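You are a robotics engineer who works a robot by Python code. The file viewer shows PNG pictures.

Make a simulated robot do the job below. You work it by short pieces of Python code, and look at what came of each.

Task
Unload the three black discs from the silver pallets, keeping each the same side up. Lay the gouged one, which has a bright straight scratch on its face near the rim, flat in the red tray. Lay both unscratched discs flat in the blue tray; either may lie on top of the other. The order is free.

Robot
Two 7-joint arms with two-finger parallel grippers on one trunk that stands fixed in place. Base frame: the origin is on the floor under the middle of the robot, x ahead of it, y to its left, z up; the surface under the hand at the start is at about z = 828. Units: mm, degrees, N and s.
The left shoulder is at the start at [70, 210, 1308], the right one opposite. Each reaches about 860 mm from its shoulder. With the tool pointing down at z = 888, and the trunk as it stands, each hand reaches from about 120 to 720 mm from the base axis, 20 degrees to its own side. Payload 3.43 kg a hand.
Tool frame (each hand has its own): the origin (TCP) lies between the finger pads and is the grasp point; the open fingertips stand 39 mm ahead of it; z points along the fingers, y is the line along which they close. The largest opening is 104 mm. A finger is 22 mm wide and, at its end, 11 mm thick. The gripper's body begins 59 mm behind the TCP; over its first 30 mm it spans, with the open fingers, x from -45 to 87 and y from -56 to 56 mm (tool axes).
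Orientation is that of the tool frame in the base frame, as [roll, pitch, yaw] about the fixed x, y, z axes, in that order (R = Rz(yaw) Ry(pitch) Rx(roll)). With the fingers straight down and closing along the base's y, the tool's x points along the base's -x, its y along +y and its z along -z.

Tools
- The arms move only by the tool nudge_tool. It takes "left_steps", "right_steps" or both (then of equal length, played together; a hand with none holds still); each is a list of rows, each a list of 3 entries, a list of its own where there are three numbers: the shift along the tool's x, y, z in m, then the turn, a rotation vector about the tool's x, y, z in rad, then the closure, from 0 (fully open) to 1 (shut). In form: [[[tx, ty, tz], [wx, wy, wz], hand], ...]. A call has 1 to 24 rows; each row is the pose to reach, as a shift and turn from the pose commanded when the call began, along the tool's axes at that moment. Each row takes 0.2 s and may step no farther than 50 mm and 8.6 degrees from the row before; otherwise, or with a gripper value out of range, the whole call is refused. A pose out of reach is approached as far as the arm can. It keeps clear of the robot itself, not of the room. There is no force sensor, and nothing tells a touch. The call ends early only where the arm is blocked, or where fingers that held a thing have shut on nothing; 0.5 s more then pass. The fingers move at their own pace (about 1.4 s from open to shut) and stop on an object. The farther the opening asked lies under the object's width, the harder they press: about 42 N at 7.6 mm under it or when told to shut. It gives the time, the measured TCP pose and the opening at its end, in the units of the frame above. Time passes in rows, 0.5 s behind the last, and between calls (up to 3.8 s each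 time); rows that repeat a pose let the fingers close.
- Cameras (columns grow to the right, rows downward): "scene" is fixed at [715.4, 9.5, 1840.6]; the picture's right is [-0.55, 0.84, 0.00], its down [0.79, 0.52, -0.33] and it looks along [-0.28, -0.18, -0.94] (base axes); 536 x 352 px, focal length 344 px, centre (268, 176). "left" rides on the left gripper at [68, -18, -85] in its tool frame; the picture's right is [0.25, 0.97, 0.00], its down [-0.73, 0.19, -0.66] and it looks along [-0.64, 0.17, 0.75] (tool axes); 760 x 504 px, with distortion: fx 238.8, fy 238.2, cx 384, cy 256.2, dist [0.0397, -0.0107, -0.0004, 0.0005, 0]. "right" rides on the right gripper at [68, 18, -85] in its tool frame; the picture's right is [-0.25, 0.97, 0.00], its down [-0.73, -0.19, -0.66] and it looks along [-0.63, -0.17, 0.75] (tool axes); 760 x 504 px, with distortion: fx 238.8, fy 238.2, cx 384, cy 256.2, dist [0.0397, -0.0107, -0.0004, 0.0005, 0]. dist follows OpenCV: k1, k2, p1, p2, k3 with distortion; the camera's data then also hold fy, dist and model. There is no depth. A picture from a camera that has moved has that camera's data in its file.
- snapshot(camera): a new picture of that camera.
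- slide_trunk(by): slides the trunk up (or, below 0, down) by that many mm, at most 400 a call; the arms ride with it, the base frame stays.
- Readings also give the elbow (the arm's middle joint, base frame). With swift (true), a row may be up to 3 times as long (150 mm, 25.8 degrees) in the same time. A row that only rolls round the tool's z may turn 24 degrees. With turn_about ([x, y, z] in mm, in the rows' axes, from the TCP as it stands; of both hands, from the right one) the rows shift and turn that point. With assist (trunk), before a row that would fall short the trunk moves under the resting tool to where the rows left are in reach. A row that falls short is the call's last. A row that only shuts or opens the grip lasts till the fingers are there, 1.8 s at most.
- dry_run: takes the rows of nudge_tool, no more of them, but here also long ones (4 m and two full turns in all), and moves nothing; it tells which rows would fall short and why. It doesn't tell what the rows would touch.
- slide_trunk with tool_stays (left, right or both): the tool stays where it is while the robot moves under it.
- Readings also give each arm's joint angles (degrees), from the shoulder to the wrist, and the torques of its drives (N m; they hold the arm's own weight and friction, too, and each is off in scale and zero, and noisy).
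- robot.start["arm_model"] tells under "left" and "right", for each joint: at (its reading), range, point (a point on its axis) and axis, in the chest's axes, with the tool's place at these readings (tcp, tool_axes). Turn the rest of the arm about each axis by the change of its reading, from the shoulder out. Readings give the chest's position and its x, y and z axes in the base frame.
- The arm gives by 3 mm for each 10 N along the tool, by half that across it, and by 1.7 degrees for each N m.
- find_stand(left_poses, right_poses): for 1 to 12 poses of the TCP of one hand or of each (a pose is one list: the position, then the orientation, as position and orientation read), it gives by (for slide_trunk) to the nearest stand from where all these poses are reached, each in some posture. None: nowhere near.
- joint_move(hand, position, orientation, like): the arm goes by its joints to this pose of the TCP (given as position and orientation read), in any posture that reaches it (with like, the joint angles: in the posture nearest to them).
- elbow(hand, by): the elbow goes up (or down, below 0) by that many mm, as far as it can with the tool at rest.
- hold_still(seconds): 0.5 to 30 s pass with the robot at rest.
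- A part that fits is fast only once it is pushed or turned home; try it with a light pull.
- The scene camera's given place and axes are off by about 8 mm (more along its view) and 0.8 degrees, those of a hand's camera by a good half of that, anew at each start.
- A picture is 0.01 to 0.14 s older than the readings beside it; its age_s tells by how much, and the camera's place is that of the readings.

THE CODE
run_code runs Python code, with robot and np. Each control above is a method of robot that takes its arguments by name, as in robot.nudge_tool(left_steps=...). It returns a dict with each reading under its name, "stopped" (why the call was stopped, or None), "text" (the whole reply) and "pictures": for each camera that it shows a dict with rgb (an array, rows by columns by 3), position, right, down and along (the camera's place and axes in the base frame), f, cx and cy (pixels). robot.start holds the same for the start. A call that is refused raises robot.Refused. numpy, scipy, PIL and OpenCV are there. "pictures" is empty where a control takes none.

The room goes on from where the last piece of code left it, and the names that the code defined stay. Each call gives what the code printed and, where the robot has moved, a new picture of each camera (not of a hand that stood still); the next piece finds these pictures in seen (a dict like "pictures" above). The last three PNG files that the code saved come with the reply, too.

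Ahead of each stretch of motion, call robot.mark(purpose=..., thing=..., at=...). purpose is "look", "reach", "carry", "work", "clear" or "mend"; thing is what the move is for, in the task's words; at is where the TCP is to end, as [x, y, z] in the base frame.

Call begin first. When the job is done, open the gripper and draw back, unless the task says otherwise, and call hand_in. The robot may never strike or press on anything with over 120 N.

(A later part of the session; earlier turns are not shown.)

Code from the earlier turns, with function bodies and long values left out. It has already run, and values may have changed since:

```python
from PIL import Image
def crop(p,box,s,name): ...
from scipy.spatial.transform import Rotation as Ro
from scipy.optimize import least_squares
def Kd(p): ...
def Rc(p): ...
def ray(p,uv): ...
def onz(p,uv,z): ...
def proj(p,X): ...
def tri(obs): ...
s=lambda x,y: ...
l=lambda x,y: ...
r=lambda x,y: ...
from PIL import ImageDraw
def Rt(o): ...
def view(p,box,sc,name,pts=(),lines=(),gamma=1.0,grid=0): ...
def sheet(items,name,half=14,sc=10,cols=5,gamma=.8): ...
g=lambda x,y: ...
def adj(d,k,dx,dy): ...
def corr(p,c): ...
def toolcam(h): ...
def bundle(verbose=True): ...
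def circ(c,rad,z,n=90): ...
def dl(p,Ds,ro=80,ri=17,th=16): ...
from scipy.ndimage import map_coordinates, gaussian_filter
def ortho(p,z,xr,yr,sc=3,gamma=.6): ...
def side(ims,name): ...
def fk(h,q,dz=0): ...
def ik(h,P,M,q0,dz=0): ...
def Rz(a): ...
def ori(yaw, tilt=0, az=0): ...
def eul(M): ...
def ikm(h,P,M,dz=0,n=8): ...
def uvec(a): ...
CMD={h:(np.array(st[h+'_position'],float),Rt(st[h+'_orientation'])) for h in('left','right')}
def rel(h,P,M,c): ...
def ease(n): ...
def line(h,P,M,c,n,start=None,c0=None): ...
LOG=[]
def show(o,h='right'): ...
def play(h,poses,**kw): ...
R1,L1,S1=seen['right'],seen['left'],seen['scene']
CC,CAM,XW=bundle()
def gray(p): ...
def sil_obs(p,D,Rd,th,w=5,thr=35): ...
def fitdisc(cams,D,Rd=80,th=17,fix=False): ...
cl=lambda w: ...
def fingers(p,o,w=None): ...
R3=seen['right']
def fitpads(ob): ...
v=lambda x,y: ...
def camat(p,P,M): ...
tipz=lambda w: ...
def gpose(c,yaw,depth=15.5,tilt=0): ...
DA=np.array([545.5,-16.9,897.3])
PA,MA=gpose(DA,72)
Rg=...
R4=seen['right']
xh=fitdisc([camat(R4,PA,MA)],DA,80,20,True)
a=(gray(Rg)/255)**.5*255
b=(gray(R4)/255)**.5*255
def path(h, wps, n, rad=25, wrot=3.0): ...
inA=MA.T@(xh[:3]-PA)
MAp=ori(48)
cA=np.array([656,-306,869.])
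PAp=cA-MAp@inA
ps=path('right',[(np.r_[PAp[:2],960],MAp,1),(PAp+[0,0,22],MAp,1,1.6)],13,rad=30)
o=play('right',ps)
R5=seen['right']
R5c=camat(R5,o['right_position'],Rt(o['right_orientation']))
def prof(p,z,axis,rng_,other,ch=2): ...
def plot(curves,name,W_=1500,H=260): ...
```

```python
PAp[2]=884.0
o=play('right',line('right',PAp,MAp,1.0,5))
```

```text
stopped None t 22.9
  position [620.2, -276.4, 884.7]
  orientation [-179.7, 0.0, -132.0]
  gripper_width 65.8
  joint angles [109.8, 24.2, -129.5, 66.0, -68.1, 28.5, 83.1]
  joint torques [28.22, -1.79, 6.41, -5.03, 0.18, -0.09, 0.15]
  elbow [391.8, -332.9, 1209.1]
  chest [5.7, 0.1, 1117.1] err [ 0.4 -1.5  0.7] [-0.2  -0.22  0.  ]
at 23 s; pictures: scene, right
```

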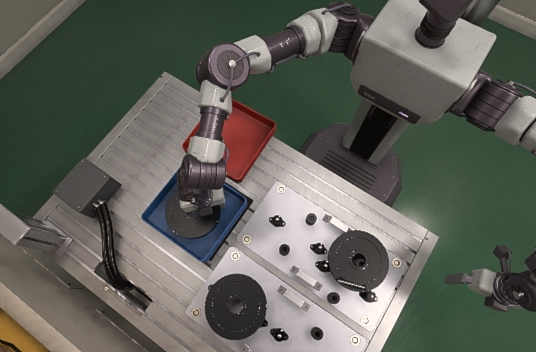

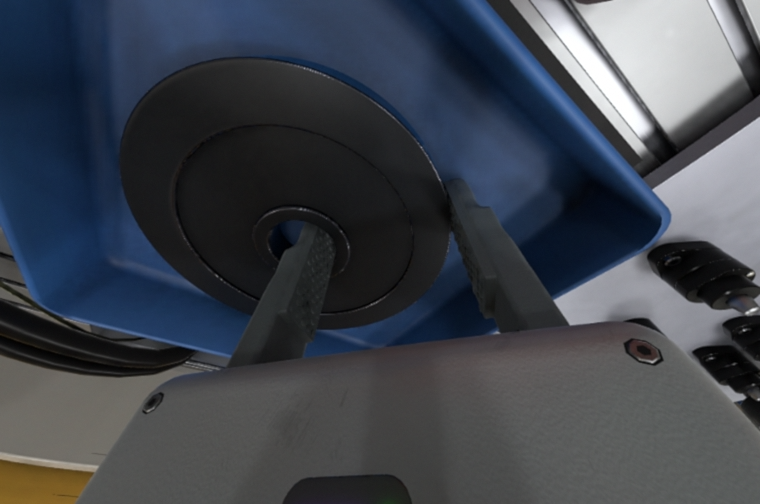

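```python
DB=np.array([794.5,-50.8,897.3])
for tilt in(15,16,17,18):
  for yaw in(102.5,):
    P,M=gpose(DB,yaw,15,tilt)
    print(tilt,yaw,P.round(1),robot.dry_run(right_steps=[rel('right',PAp+[0,0,80],MAp,.2),rel('right',P-M[:,2]*70,M,.2),rel('right',P,M,.2),rel('right',P+[0,0,16],M,.2),rel('right',P+[-15,-8,50],M,.2)])['text'])
    P=P+[3,0,0]
    print('  +3',robot.dry_run(right_steps=[rel('right',PAp+[0,0,80],MAp,.2),rel('right',P-M[:,2]*70,M,.2),rel('right',P,M,.2),rel('right',P+[0,0,16],M,.2),rel('right',P+[-15,-8,50],M,.2)])['text'])
```

```text
15 102.5 [743.9 -62.  905.3] right hand would fall short: row 3, 4 (row 3: joint 3 at its end (1 is at the shoulder); short by 35.0 mm and 0.0 degrees; another posture of the arm reaches the last pose; with assist the robot looks for a place from which the rows are in reach)
  +3 right hand would fall short: row 3, 4 (row 3: joint 3 at its end (1 is at the shoulder); short by 55.0 mm and 0.0 degrees; another posture of the arm reaches the last pose; with assist the robot looks for a place from which the rows are in reach)
16 102.5 [743.8 -62.  904.6] right hand would fall short: row 3, 4 (row 3: joint 3 at its end (1 is at the shoulder); short by 12.0 mm and 0.0 degrees; another posture of the arm reaches the last pose; with assist the robot looks for a place from which the rows are in reach)
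  +3 right hand would fall short: row 3, 4 (row 3: joint 3 at its end (1 is at the shoulder); short by 24.0 mm and 0.0 degrees; another posture of the arm reaches the last pose; with assist the robot looks for a place from which the rows are in reach)
17 102.5 [743.6 -62.1 903.9] every row is in reach
  +3 right hand would fall short: row 3, 4 (row 3: joint 3 at its end (1 is at the shoulder); short by 8.0 mm and 0.0 degrees; another posture of the arm reaches the last pose; with assist the robot looks for a place from which the rows are in reach)
18 102.5 [743.6 -62.1 903.3] every row is in reach
  +3 every row is in reach
at 23 s; pictures: scene
```

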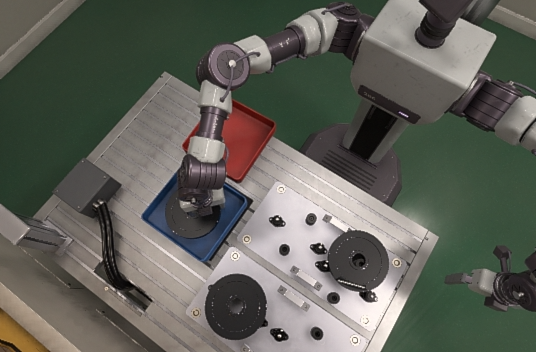

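```python
robot.mark(purpose='clear',thing='unscratched black disc in the blue tray',at=list(PAp+[0,0,80]))
o=play('right',[(PAp,MAp,cl(81))])
if o['right_gripper_width']>77 and not o['stopped']:
    R6=robot.snapshot(camera='right')['pictures']['right'];o6=o
    PB,MB=gpose(DB,102.5,15,18)
    robot.mark(purpose='reach',thing='unscratched black disc on the far pallet',at=list(PB))
    c=cl(81)
    ps=path('right',[(PAp+[0,0,85],MAp,c,1.2),(PB-MB[:,2]*78,MB,c),(PB-MB[:,2]*40,MB,c,1.3)],14,rad=35)
    print([p[0].round().tolist() for p in ps])
    o=play('right',ps)
```

```text
stopped None t 23.7
  position [620.0, -274.3, 887.5]
  orientation [-180.0, 0.0, -132.0]
  gripper_width 81.4
  joint angles [109.7, 23.8, -129.7, 65.0, -68.3, 29.3, 82.5]
  joint torques [22.53, -0.97, 4.23, -3.67, 0.02, -0.06, 0.04]
  elbow [392.0, -333.6, 1211.7]
  chest [3.4, 1.5, 1116.7] err [0.2 0.6 3.5] [-0. -0.  0.]
[[620.0, -275.0, 894.0], [620.0, -275.0, 915.0], [620.0, -275.0, 941.0], [623.0, -267.0, 961.0], [633.0, -248.0, 970.0], [646.0, -220.0, 971.0], [660.0, -192.0, 972.0], [673.0, -164.0, 974.0], [687.0, -136.0, 975.0], [701.0, -107.0, 976.0], [714.0, -82.0, 974.0], [724.0, -68.0, 963.0], [729.0, -65.0, 949.0], [731.0, -65.0, 941.0]]
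stopped None t 27.0
  position [732.9, -63.1, 941.5]
  orientation [-161.9, 0.0, -77.6]
  gripper_width 81.4
  joint angles [107.1, -5.4, -133.8, 36.8, -55.7, 35.3, 42.0]
  joint torques [26.65, 2.35, 2.75, -5.6, 0.46, -0.22, 0.19]
  elbow [411.4, -155.5, 1200.0]
  chest [5.0, 2.4, 1118.7] err [1.4 1.7 0.2] [ 0.02 -0.1  -0.1 ]
at 27 s; pictures: scene, right
```

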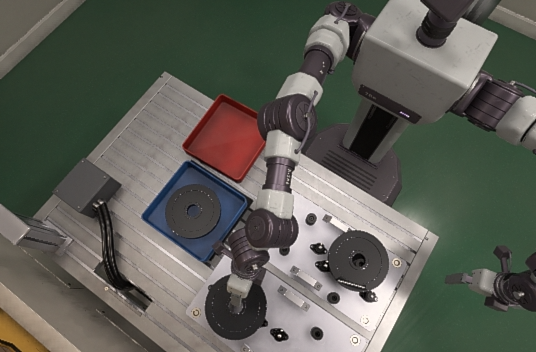

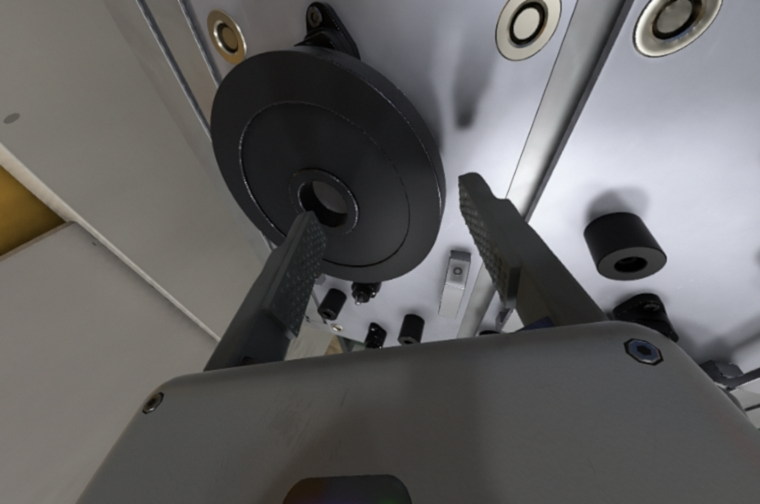

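```python
R7=seen['right'];R7c=camat(R7,*CMD['right'])
xb=fitdisc([R7c],DB,80,20,True)
fitdisc([camat(R7,o['right_position'],Rt(o['right_orientation']))],DB,80,20,True)
fitdisc([corr(R7,CC['right'])],DB,80,20,True)
fitdisc([R7c]+[CAM[k] for k in('S','L','R','R1')],DB,80,20)
def foot(p,P,M,w,z):
    o_=[]
    for sy in(-1,1):
        q=np.array([[11,w/2*sy,0],[11,(w/2+11)*sy,0],[-11,(w/2+11)*sy,0],[-11,w/2*sy,0],[11,w/2*sy,0]])@M.T+P
        q=q+np.outer((z-q[:,2])/M[2,2],M[:,2]);o_.append(proj(p,q))
    return o_
view(R7c,(190,20,540,310),5,'a.png',lines=dl(R7c,[xb[:3]],80,18,20)+foot(R7c,*CMD['right'],81.4,xb[2]),gamma=.5)
R6c=camat(R6,o6['right_position'],Rt(o6['right_orientation']))
view(R6c,(100,30,540,350),4,'b.png',lines=dl(R6c,[np.array([656,-306,869.])],80,18,20),gamma=.5)
S2=corr(seen['scene'],CC['scene'])
view(S2,(135,150,260,270),8,'c.png',lines=dl(S2,[np.array([656,-306,869.])],80,18,20),gamma=.6)
```

```text
[792.  -51.1 896.1  80.   20. ] [114] rms 0.09
[793.5 -49.5 896.4  80.   20. ] [114] rms 0.09
[793.9 -49.1 897.7  80.   20. ] [114] rms 0.1
[792.6 -50.9 896.1  80.1  14.4] [105, 167, 88, 47, 103] rms 0.54
at 27 s; pictures: a.png, b.png, c.png
```

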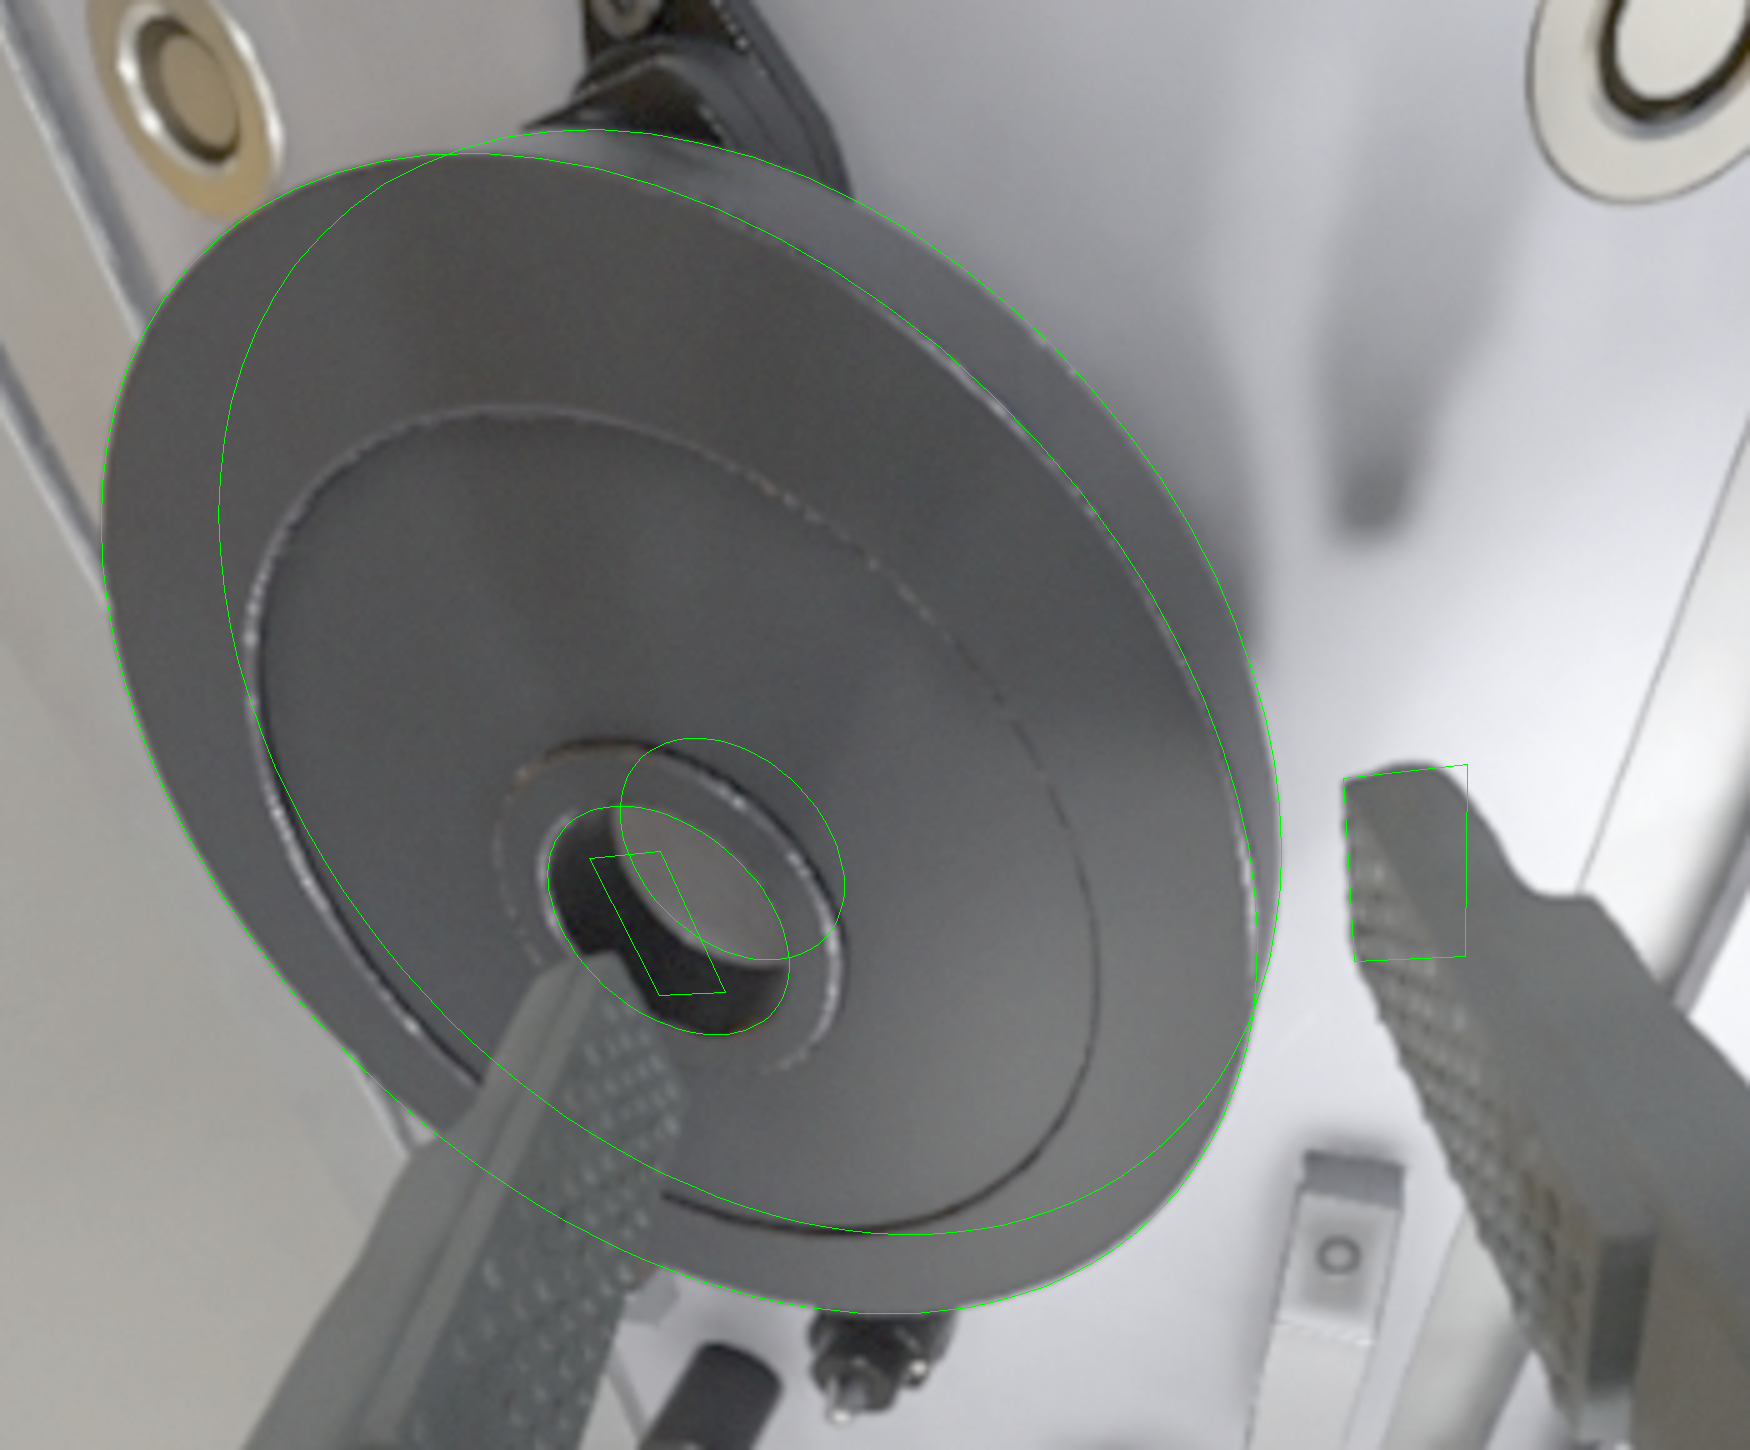

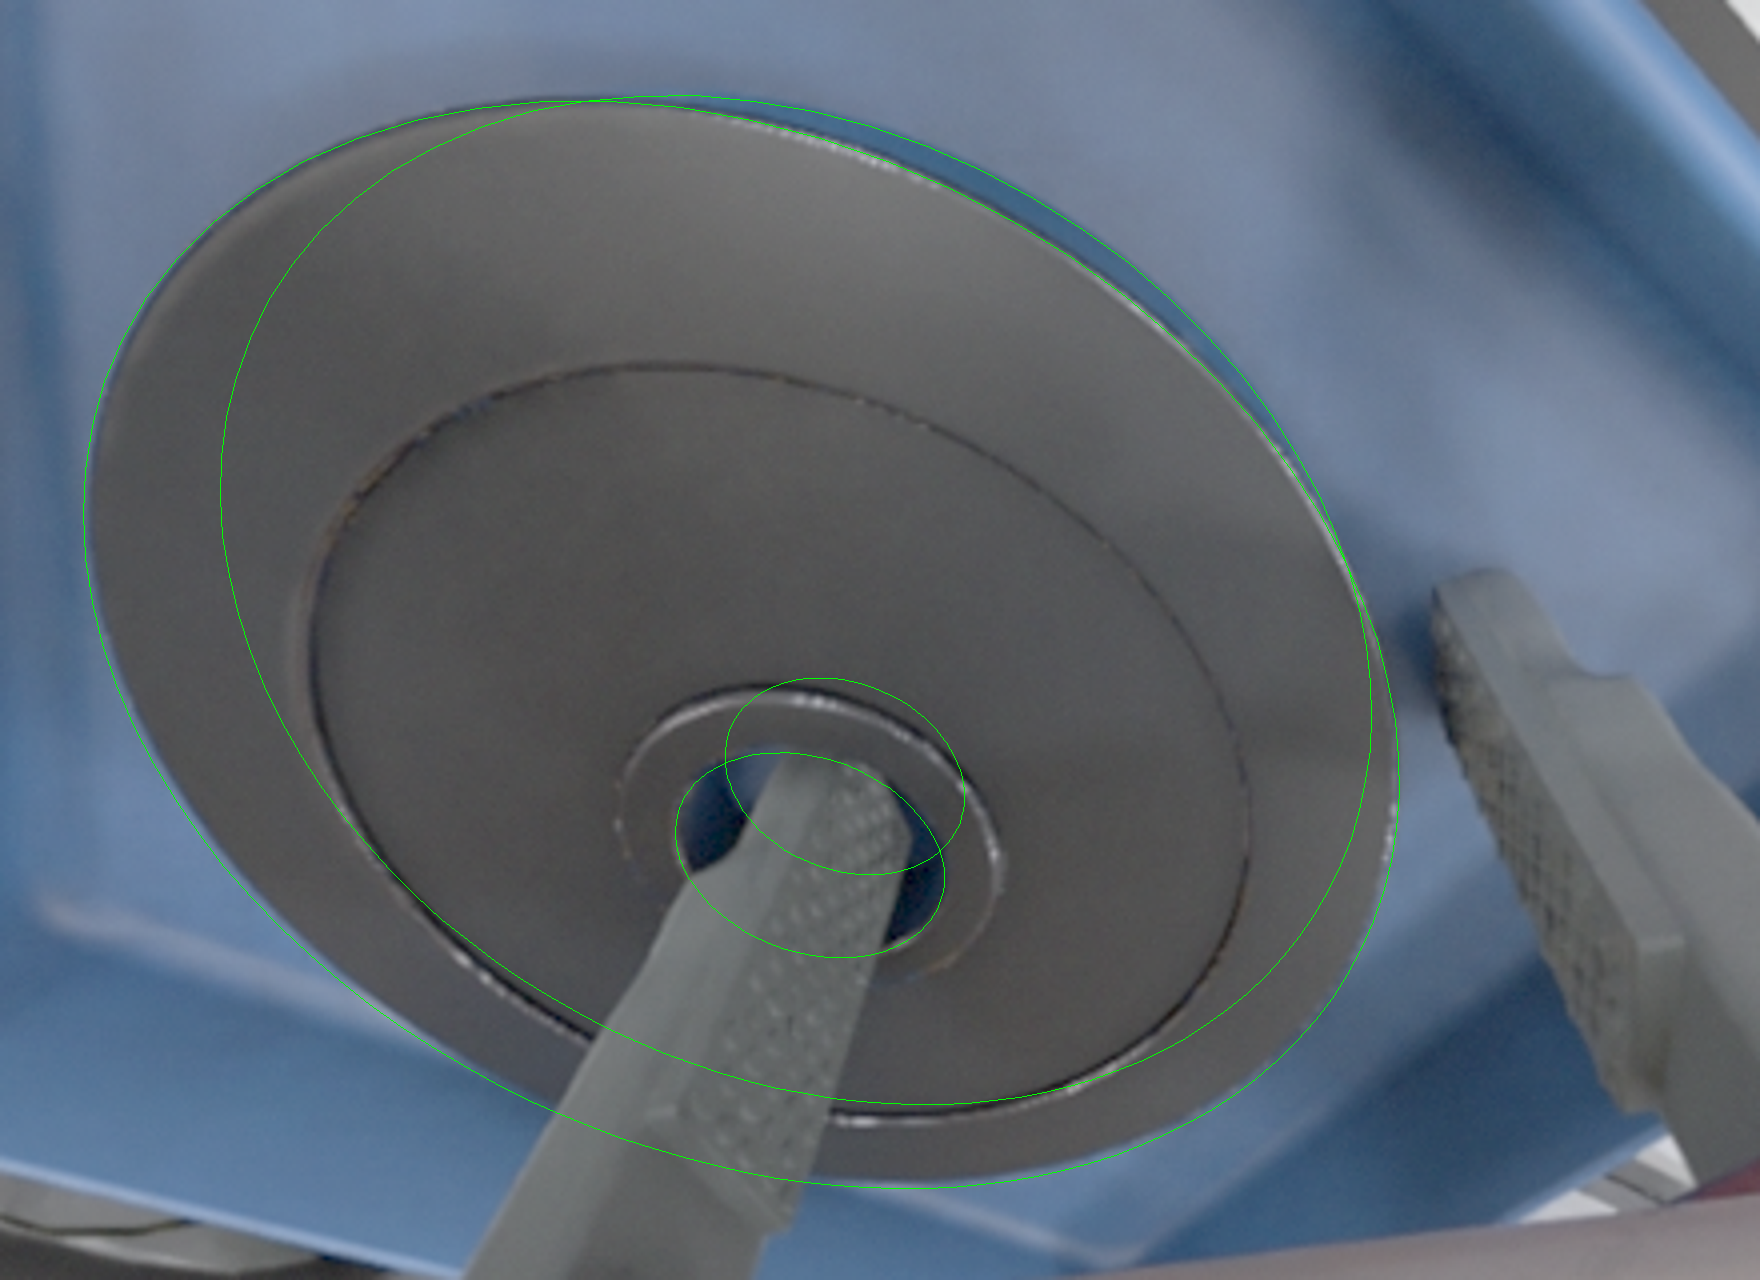

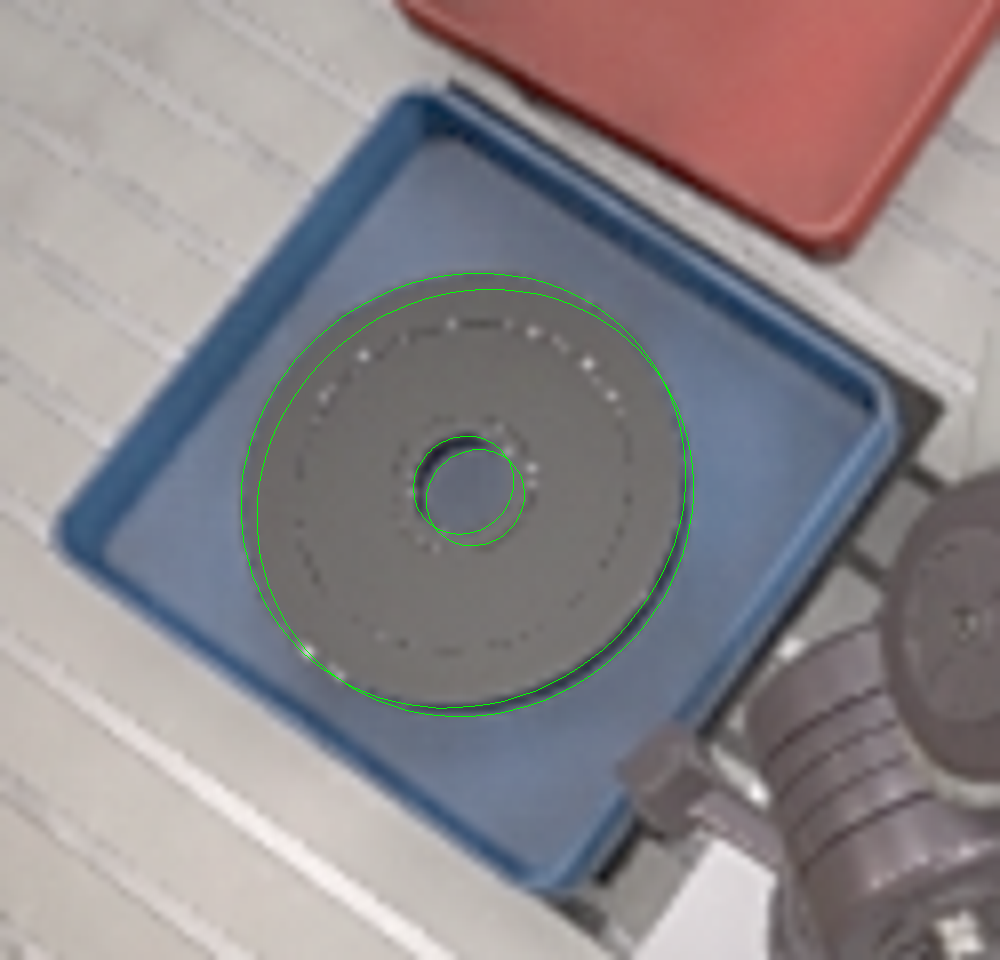

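```python
DB=np.array([792.6,-50.6,896.4])
PB,MB=gpose(DB,102.5,14,18);print(PB)
robot.mark(purpose='reach',thing='unscratched black disc on the far pallet',at=list(PB))
o=play('right',line('right',PB,MB,cl(81),6))
if not o['stopped'] and np.linalg.norm(o['right_position']-PB)<3.5:
    o=play('right',[(PB,MB,1.0)])
    Rg=robot.snapshot(camera='right')['pictures']['right']
    if 63<o['right_gripper_width']<72:
        robot.mark(purpose='carry',thing='second unscratched black disc to the blue tray',at=[612,-266,895])
        o=play('right',path('right',[(PB+[0,0,18],MB,1),(PB+[-8,-4,42],MB,1)],5,rad=6))
```

```text
[741.35278973 -61.96123299 903.33934705]
stopped None t 29.3
  position [741.1, -61.5, 903.9]
  orientation [-161.9, -0.1, -77.7]
  gripper_width 81.4
  joint angles [101.9, -7.3, -136.5, 31.5, -52.7, 35.9, 42.1]
  joint torques [26.19, 1.04, 2.04, -5.72, 0.65, -0.16, 0.09]
  elbow [416.1, -143.6, 1168.8]
  chest [4.9, 2.1, 1118.7] err [-0.3  0.5  0.6] [-0.08 -0.12 -0.2 ]
stopped None t 30.3
  position [742.0, -61.3, 904.9]
  orientation [-161.9, 0.0, -77.9]
  gripper_width 68.1
  joint angles [101.8, -7.6, -136.8, 30.8, -52.7, 36.4, 42.3]
  joint torques [25.42, 0.88, 2.35, -4.27, 0.4, 0.15, -0.05]
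  elbow [413.8, -141.9, 1171.2]
  chest [5.5, 2.4, 1118.8] err [0.6 0.7 1.6] [ 0.02 -0.1  -0.4 ]
stopped stopped in row 5 (right hand): the held thing left the tool; the commanded pose is now the measured one t 32.7
  position [733.5, -64.5, 946.5]
  orientation [-161.9, 0.0, -77.4]
  gripper_width 0.1
  joint angles [107.2, -5.2, -133.1, 36.3, -56.7, 35.2, 40.8]
  joint torques [25.86, 1.64, 2.37, -5.71, 0.56, -0.1, 0.11]
  elbow [412.9, -156.5, 1201.6]
  chest [5.0, 2.4, 1118.7] err [0.1 1.5 1.2] [ 0.02 -0.1   0.1 ]
time: 32.7
left_position: [427.4, 420.5, 948.1]
left_orientation: [-179.7, -0.1, -170.1]
left_gripper_width: 103.9
left_joint angles: [137.0, 62.0, -134.3, 108.5, -82.3, 18.8, 139.5]
left_joint torques: [13.72, -13.09, 9.61, -2.75, 0.09, 0.09, -0.01]
left_elbow: [210.9, 513.6, 1242.1]
right_position: [733.5, -64.5, 946.5]
right_orientation: [-161.9, 0.0, -77.4]
right_gripper_width: 0.1
right_joint angles: [107.2, -5.2, -133.1, 36.3, -56.7, 35.2, 40.8]
right_joint torques: [25.86, 1.64, 2.37, -5.71, 0.56, -0.1, 0.11]
right_elbow: [412.9, -156.5, 1201.6]
right joints allow a turn about the tool's z of: [140.0, -230.0]
trunk travel left (down, up): [-613.0, 327.0]
chest position: [5.0, 2.4, 1118.7]
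chest axes: [[1.0, 0.0, -0.0044], [0.0, 1.0, -0.002], [0.0044, 0.002, 1.0]]
stopped in row 5 (right hand): the held thing left the tool; the commanded pose is now the measured one
at 33 s; pictures: scene, right
```

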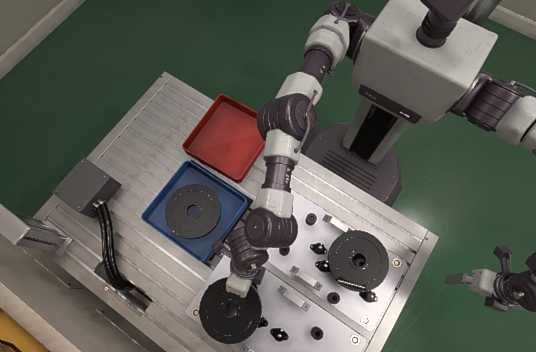

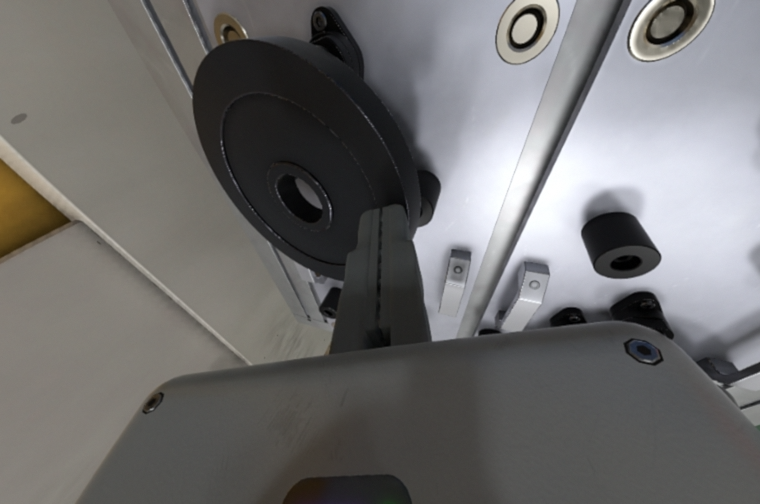

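```python
CMD['right']=(np.array(o['right_position'],float),Rt(o['right_orientation']))
o8=o;R8=seen['right'];R8c=camat(R8,*CMD['right']);S3=corr(seen['scene'],CC['scene'])
def disc_pts(x,rad,dz,a):
    Rm=Ro.from_rotvec(np.radians([x[3],x[4],0])).as_matrix()
    return np.array(x[:3])+np.c_[rad*np.cos(a),rad*np.sin(a),dz*np.ones_like(a)]@Rm.T
def dl2(p,x):
    a=np.linspace(0,2*np.pi,91)
    return [proj(p,disc_pts(x,r_,dz,a)) for r_,dz in((80,0),(80,-20),(18,0),(18,-20))]
def sil2(p,x,w,thr=30):
    G=gray(p);n=180;a=np.arange(n)*2*np.pi/n
    top=proj(p,disc_pts(x,80,0,a));bot=proj(p,disc_pts(x,80,-20,a));out=[]
    for i in range(n):
        t=top[(i+1)%n]-top[i-1];nn=np.array([t[1],-t[0]]);nn/=np.linalg.norm(nn)
        if nn@(top[i]-proj(p,x[:3]))<0:nn=-nn
        isb=nn@(bot[i]-top[i])>0;c=bot[i] if isb else top[i]
        if not(w+3<c[0]<G.shape[1]-w-3 and w+3<c[1]<G.shape[0]-w-3):continue
        ss=np.arange(-w-2,w+2.01,.1);v=map_coordinates(G,[c[1]+ss*nn[1],c[0]+ss*nn[0]],order=1)
        dv=v[20:]-v[:-20];j=np.argmax(dv)+10
        if j<20 or j>len(ss)-21:continue
        lo,hi=v[j-20],v[j+20]
        if hi-lo<thr or lo>90 or abs(v[0]-lo)>15:continue
        seg=v[j-20:j+21];mid=((lo**1.6+hi**1.6)/2)**(1/1.6);k=np.argmax(seg>mid)
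        out.append((a[i],isb,c+ss[j-20+k]*nn,nn))
    return out
def fit2(cams,x,ws=(10,6,3,2)):
    x=np.array(x,float)
    for w in ws:
        obs=[(p,sil2(p,x,w)) for p in cams]
        def f(y):
            o_=[]
            for p,ob in obs:
                if not ob:continue
                X=disc_pts(y,80,-20*np.array([b[1] for b in ob]),np.array([b[0] for b in ob]))
                o_+=list(((proj(p,X)-np.array([b[2] for b in ob]))*np.array([b[3] for b in ob])).sum(1))
            return np.r_[o_,y[3:]*.01]
        so=least_squares(f,x,loss='soft_l1',f_scale=.4);x=so.x
    print(x.round(1),[len(ob) for p,ob in obs],np.median(abs(so.fun)).round(2));return x
c0=tri([(R8c,(300,197)),(S3,(229.5,310))]);print(c0)
xB=fit2([R8c,S3],np.r_[c0[0],0,5])
fit2([R8c],xB)
view(R8c,(170,0,500,310),5,'a.png',lines=dl2(R8c,xB),gamma=.5)
view(S3,(180,250,310,352),10,'b.png',lines=dl2(S3,xB),gamma=.6)
Rgc=camat(Rg,LOG[-2]['right_position'],Rt(LOG[-2]['right_orientation']))
xg_=fit2([Rgc],np.r_[DB,0,0])
view(Rgc,(110,0,540,350),4,'c.png',lines=dl2(Rgc,xg_),gamma=.5)
```

```text
(array([809.8, -56.7, 903.5]), [array([-1. , -0.7]), array([ 0.3, -0.1])])
[ 8.087e+02 -5.600e+01  9.049e+02  8.000e-01  6.800e+00] [97, 138] 0.42
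[ 8.094e+02 -5.480e+01  9.052e+02  1.000e-01  7.300e+00] [98] 0.09
[ 7.937e+02 -4.940e+01  8.980e+02  0.000e+00 -1.000e-01] [103] 0.09
at 33 s; pictures: a.png, b.png, c.png
```

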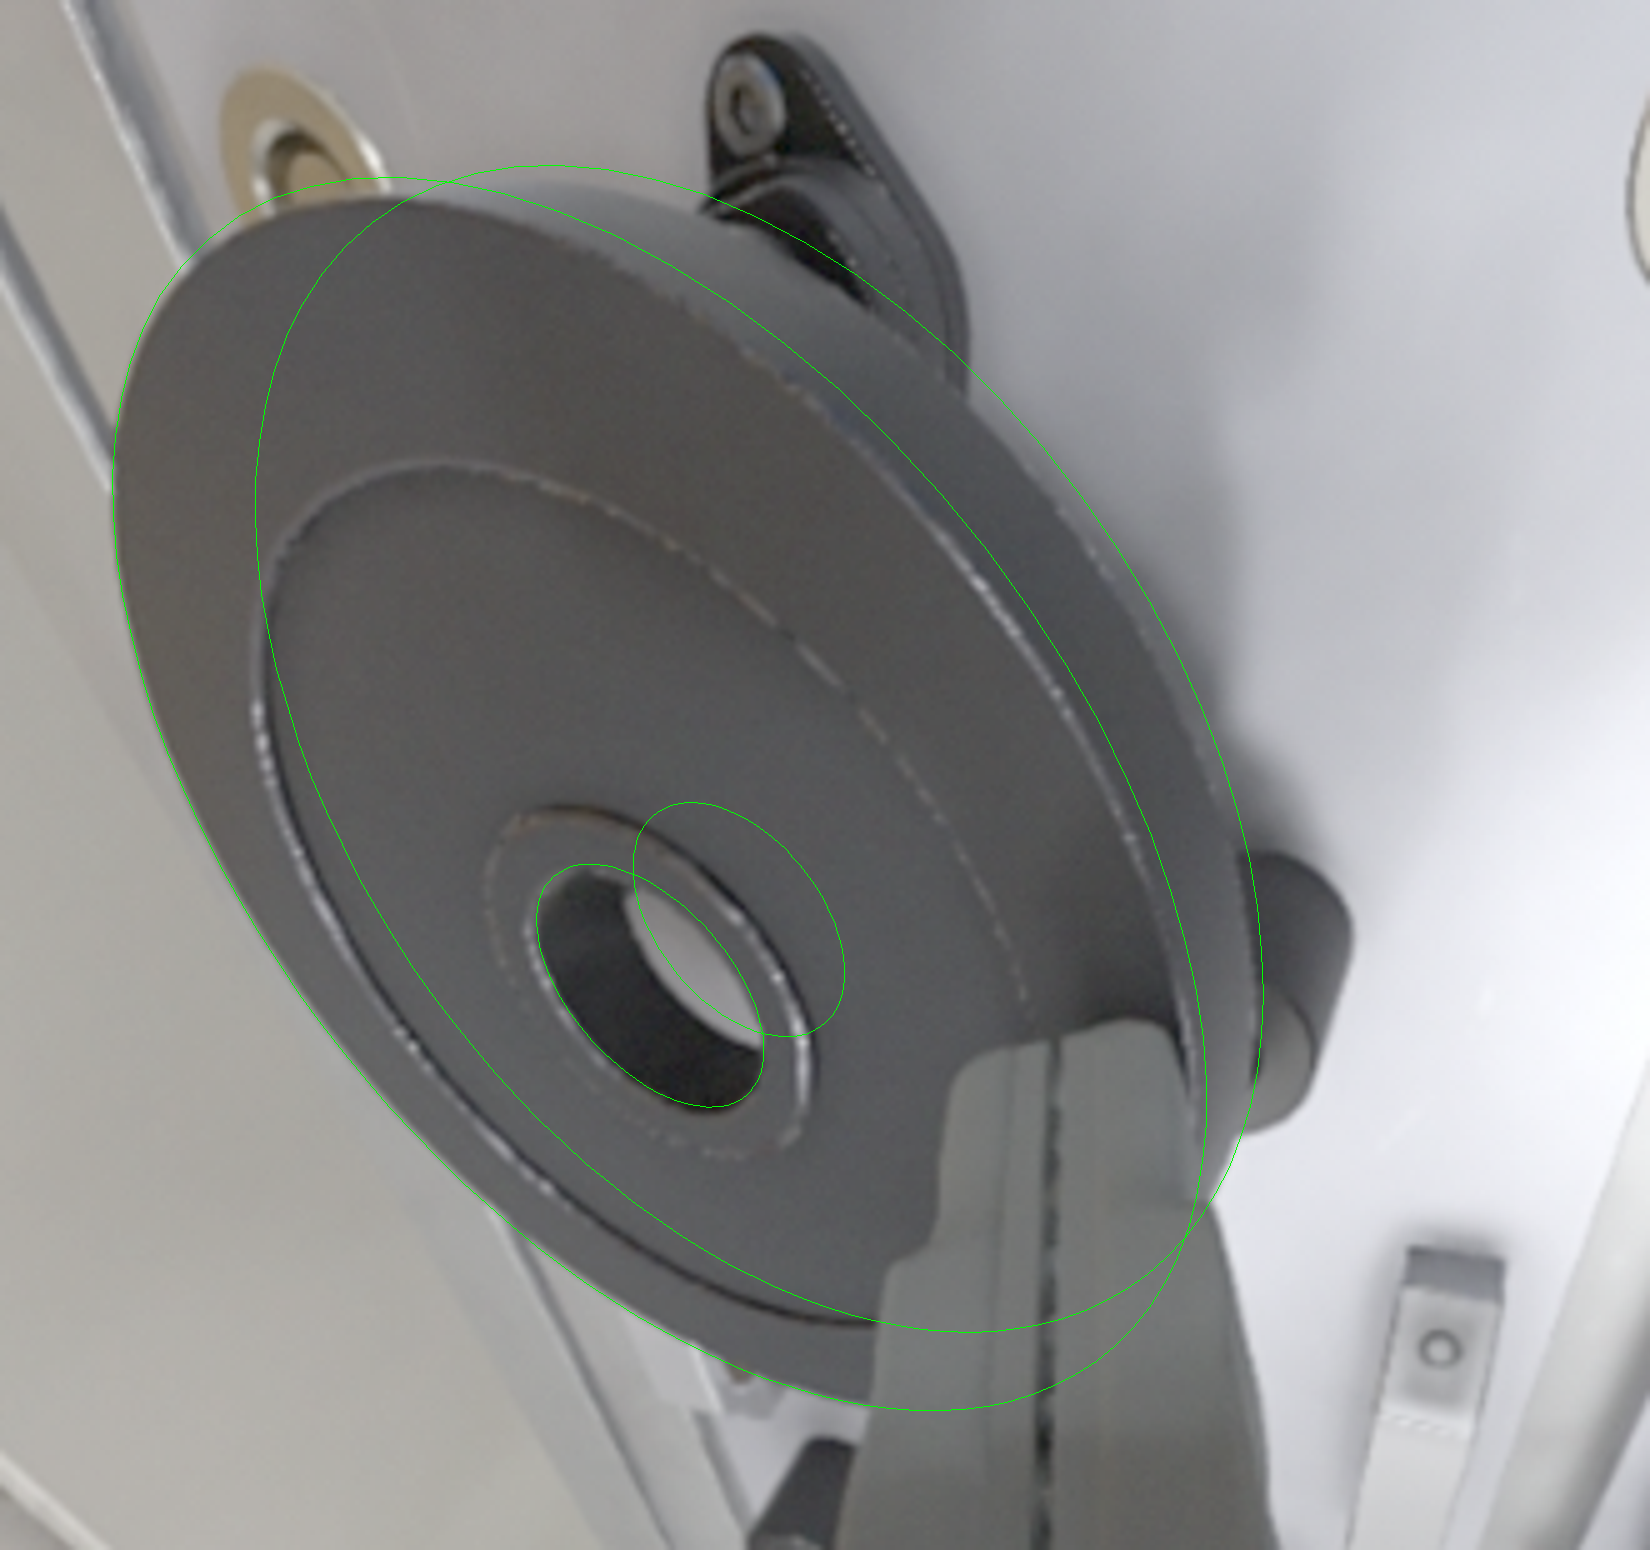

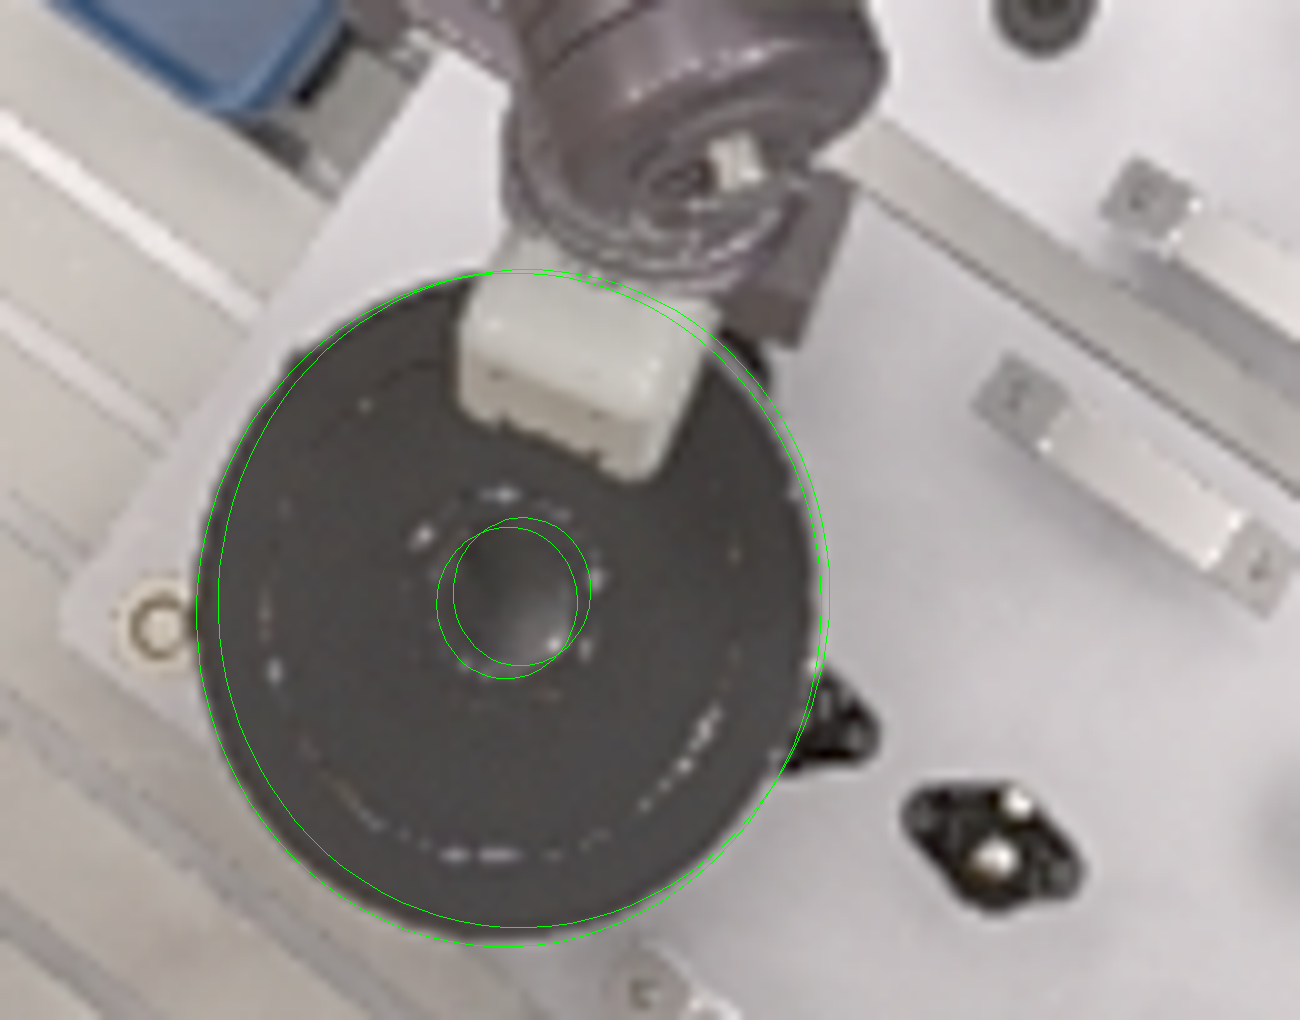

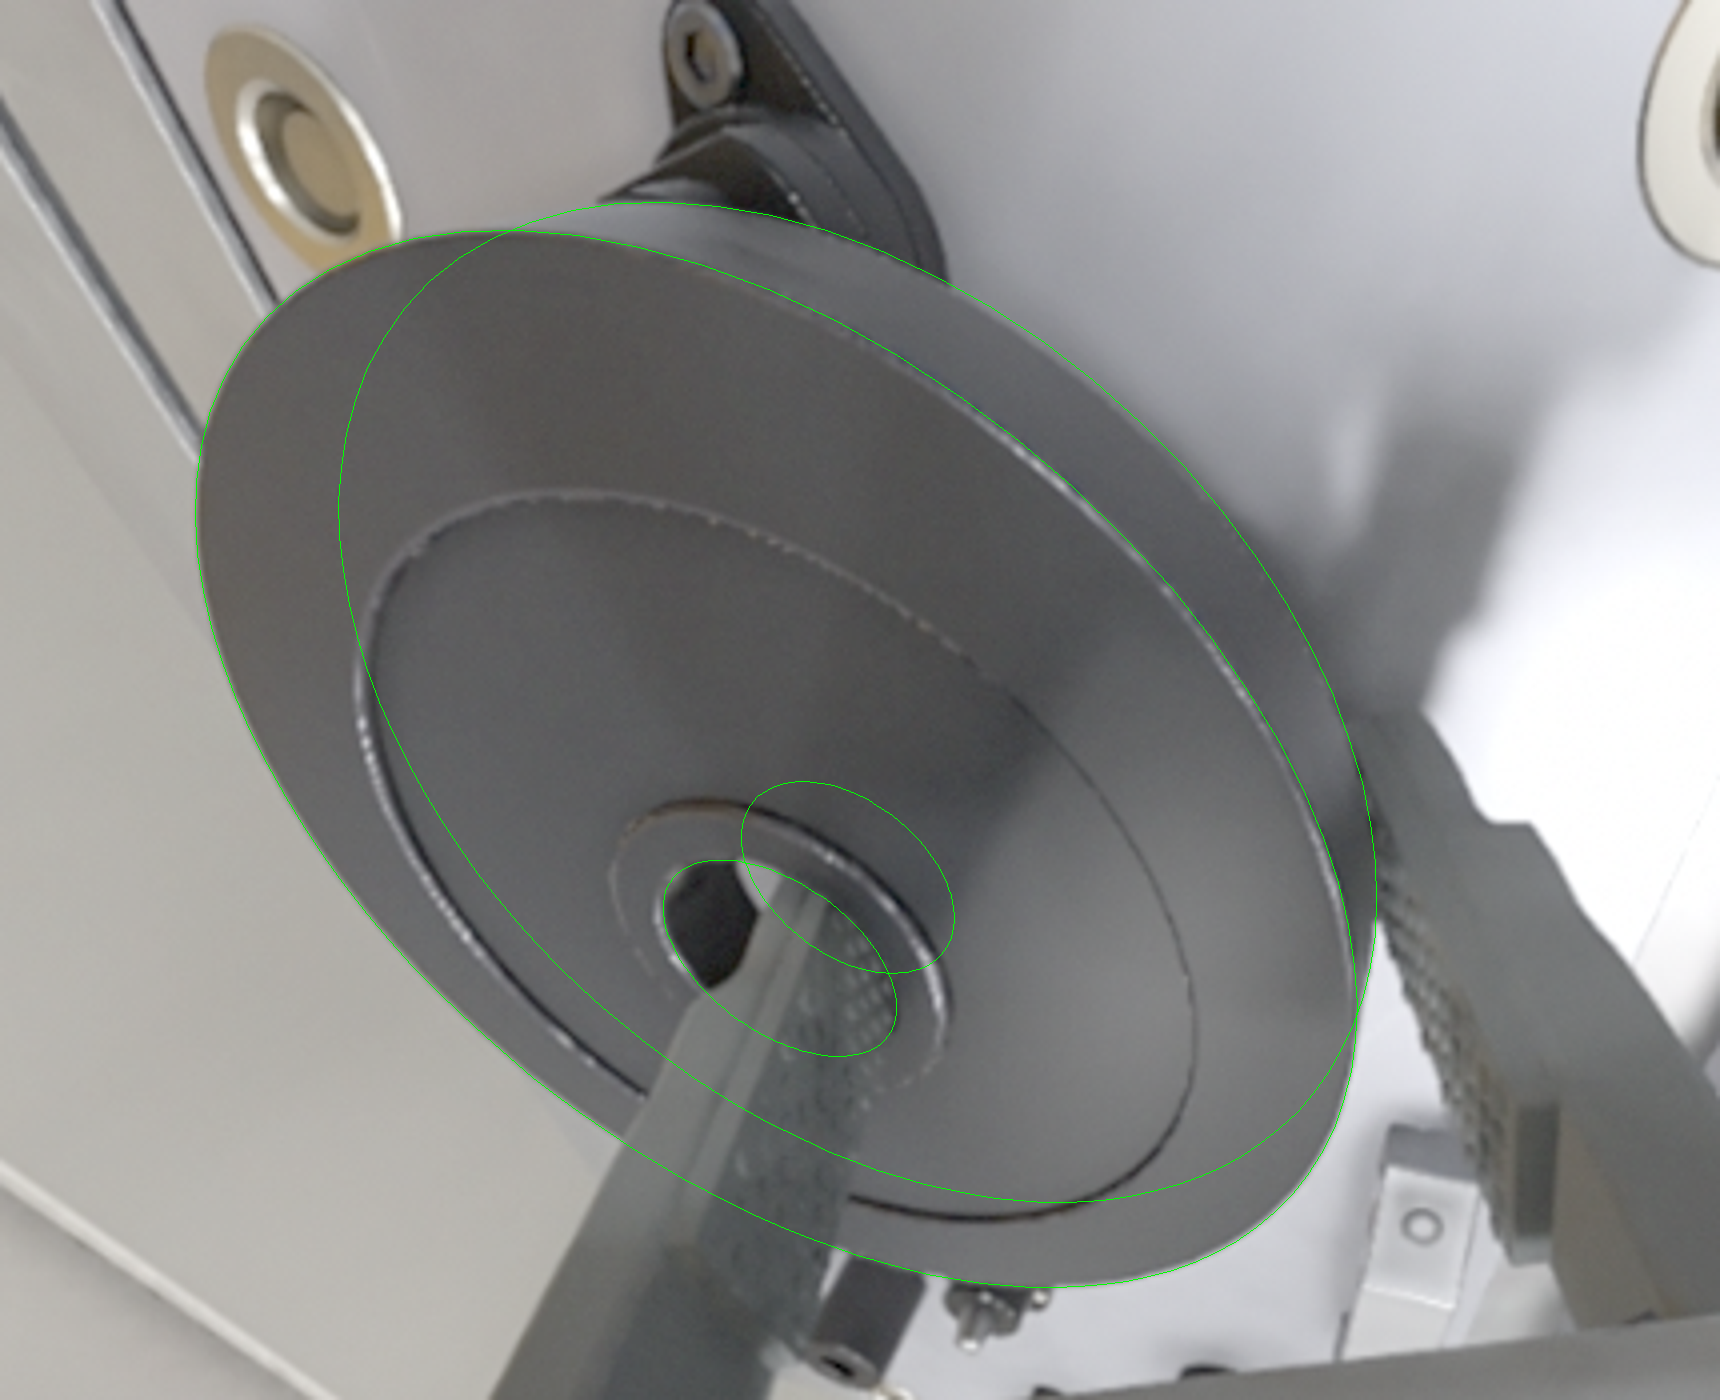

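```python
np.set_printoptions(suppress=True)
xB=fit2([R8c],[809.4,-54.8,905.2,.1,7.3],(3,2));fit2([S3],xB,(2,2))
R4c=camat(R4,PA+[0,0,50],MA)
R7m=camat(R7,[732.9,-63.1,941.5],Rt([-161.9,0,-77.6]))
side([ortho(S3,880,(460,900),(-160,260),2.1),ortho(CAM['S'],850,(460,900),(-160,260),2.1)],'a.png')
side([ortho(R8c,877.6,(690,850),(-170,30),4.4,.5),ortho(R7m,849,(690,850),(-170,30),4.4,.5)],'b.png')
view(R3,(0,180,260,360),7,'c.png',gamma=.5)
```

```text
[809.4 -54.9 905.2   0.1   7.3] [98] 0.08
[810.5 -58.4 902.2   1.1  10.1] [136] 0.1
at 33 s; pictures: a.png, b.png, c.png
```

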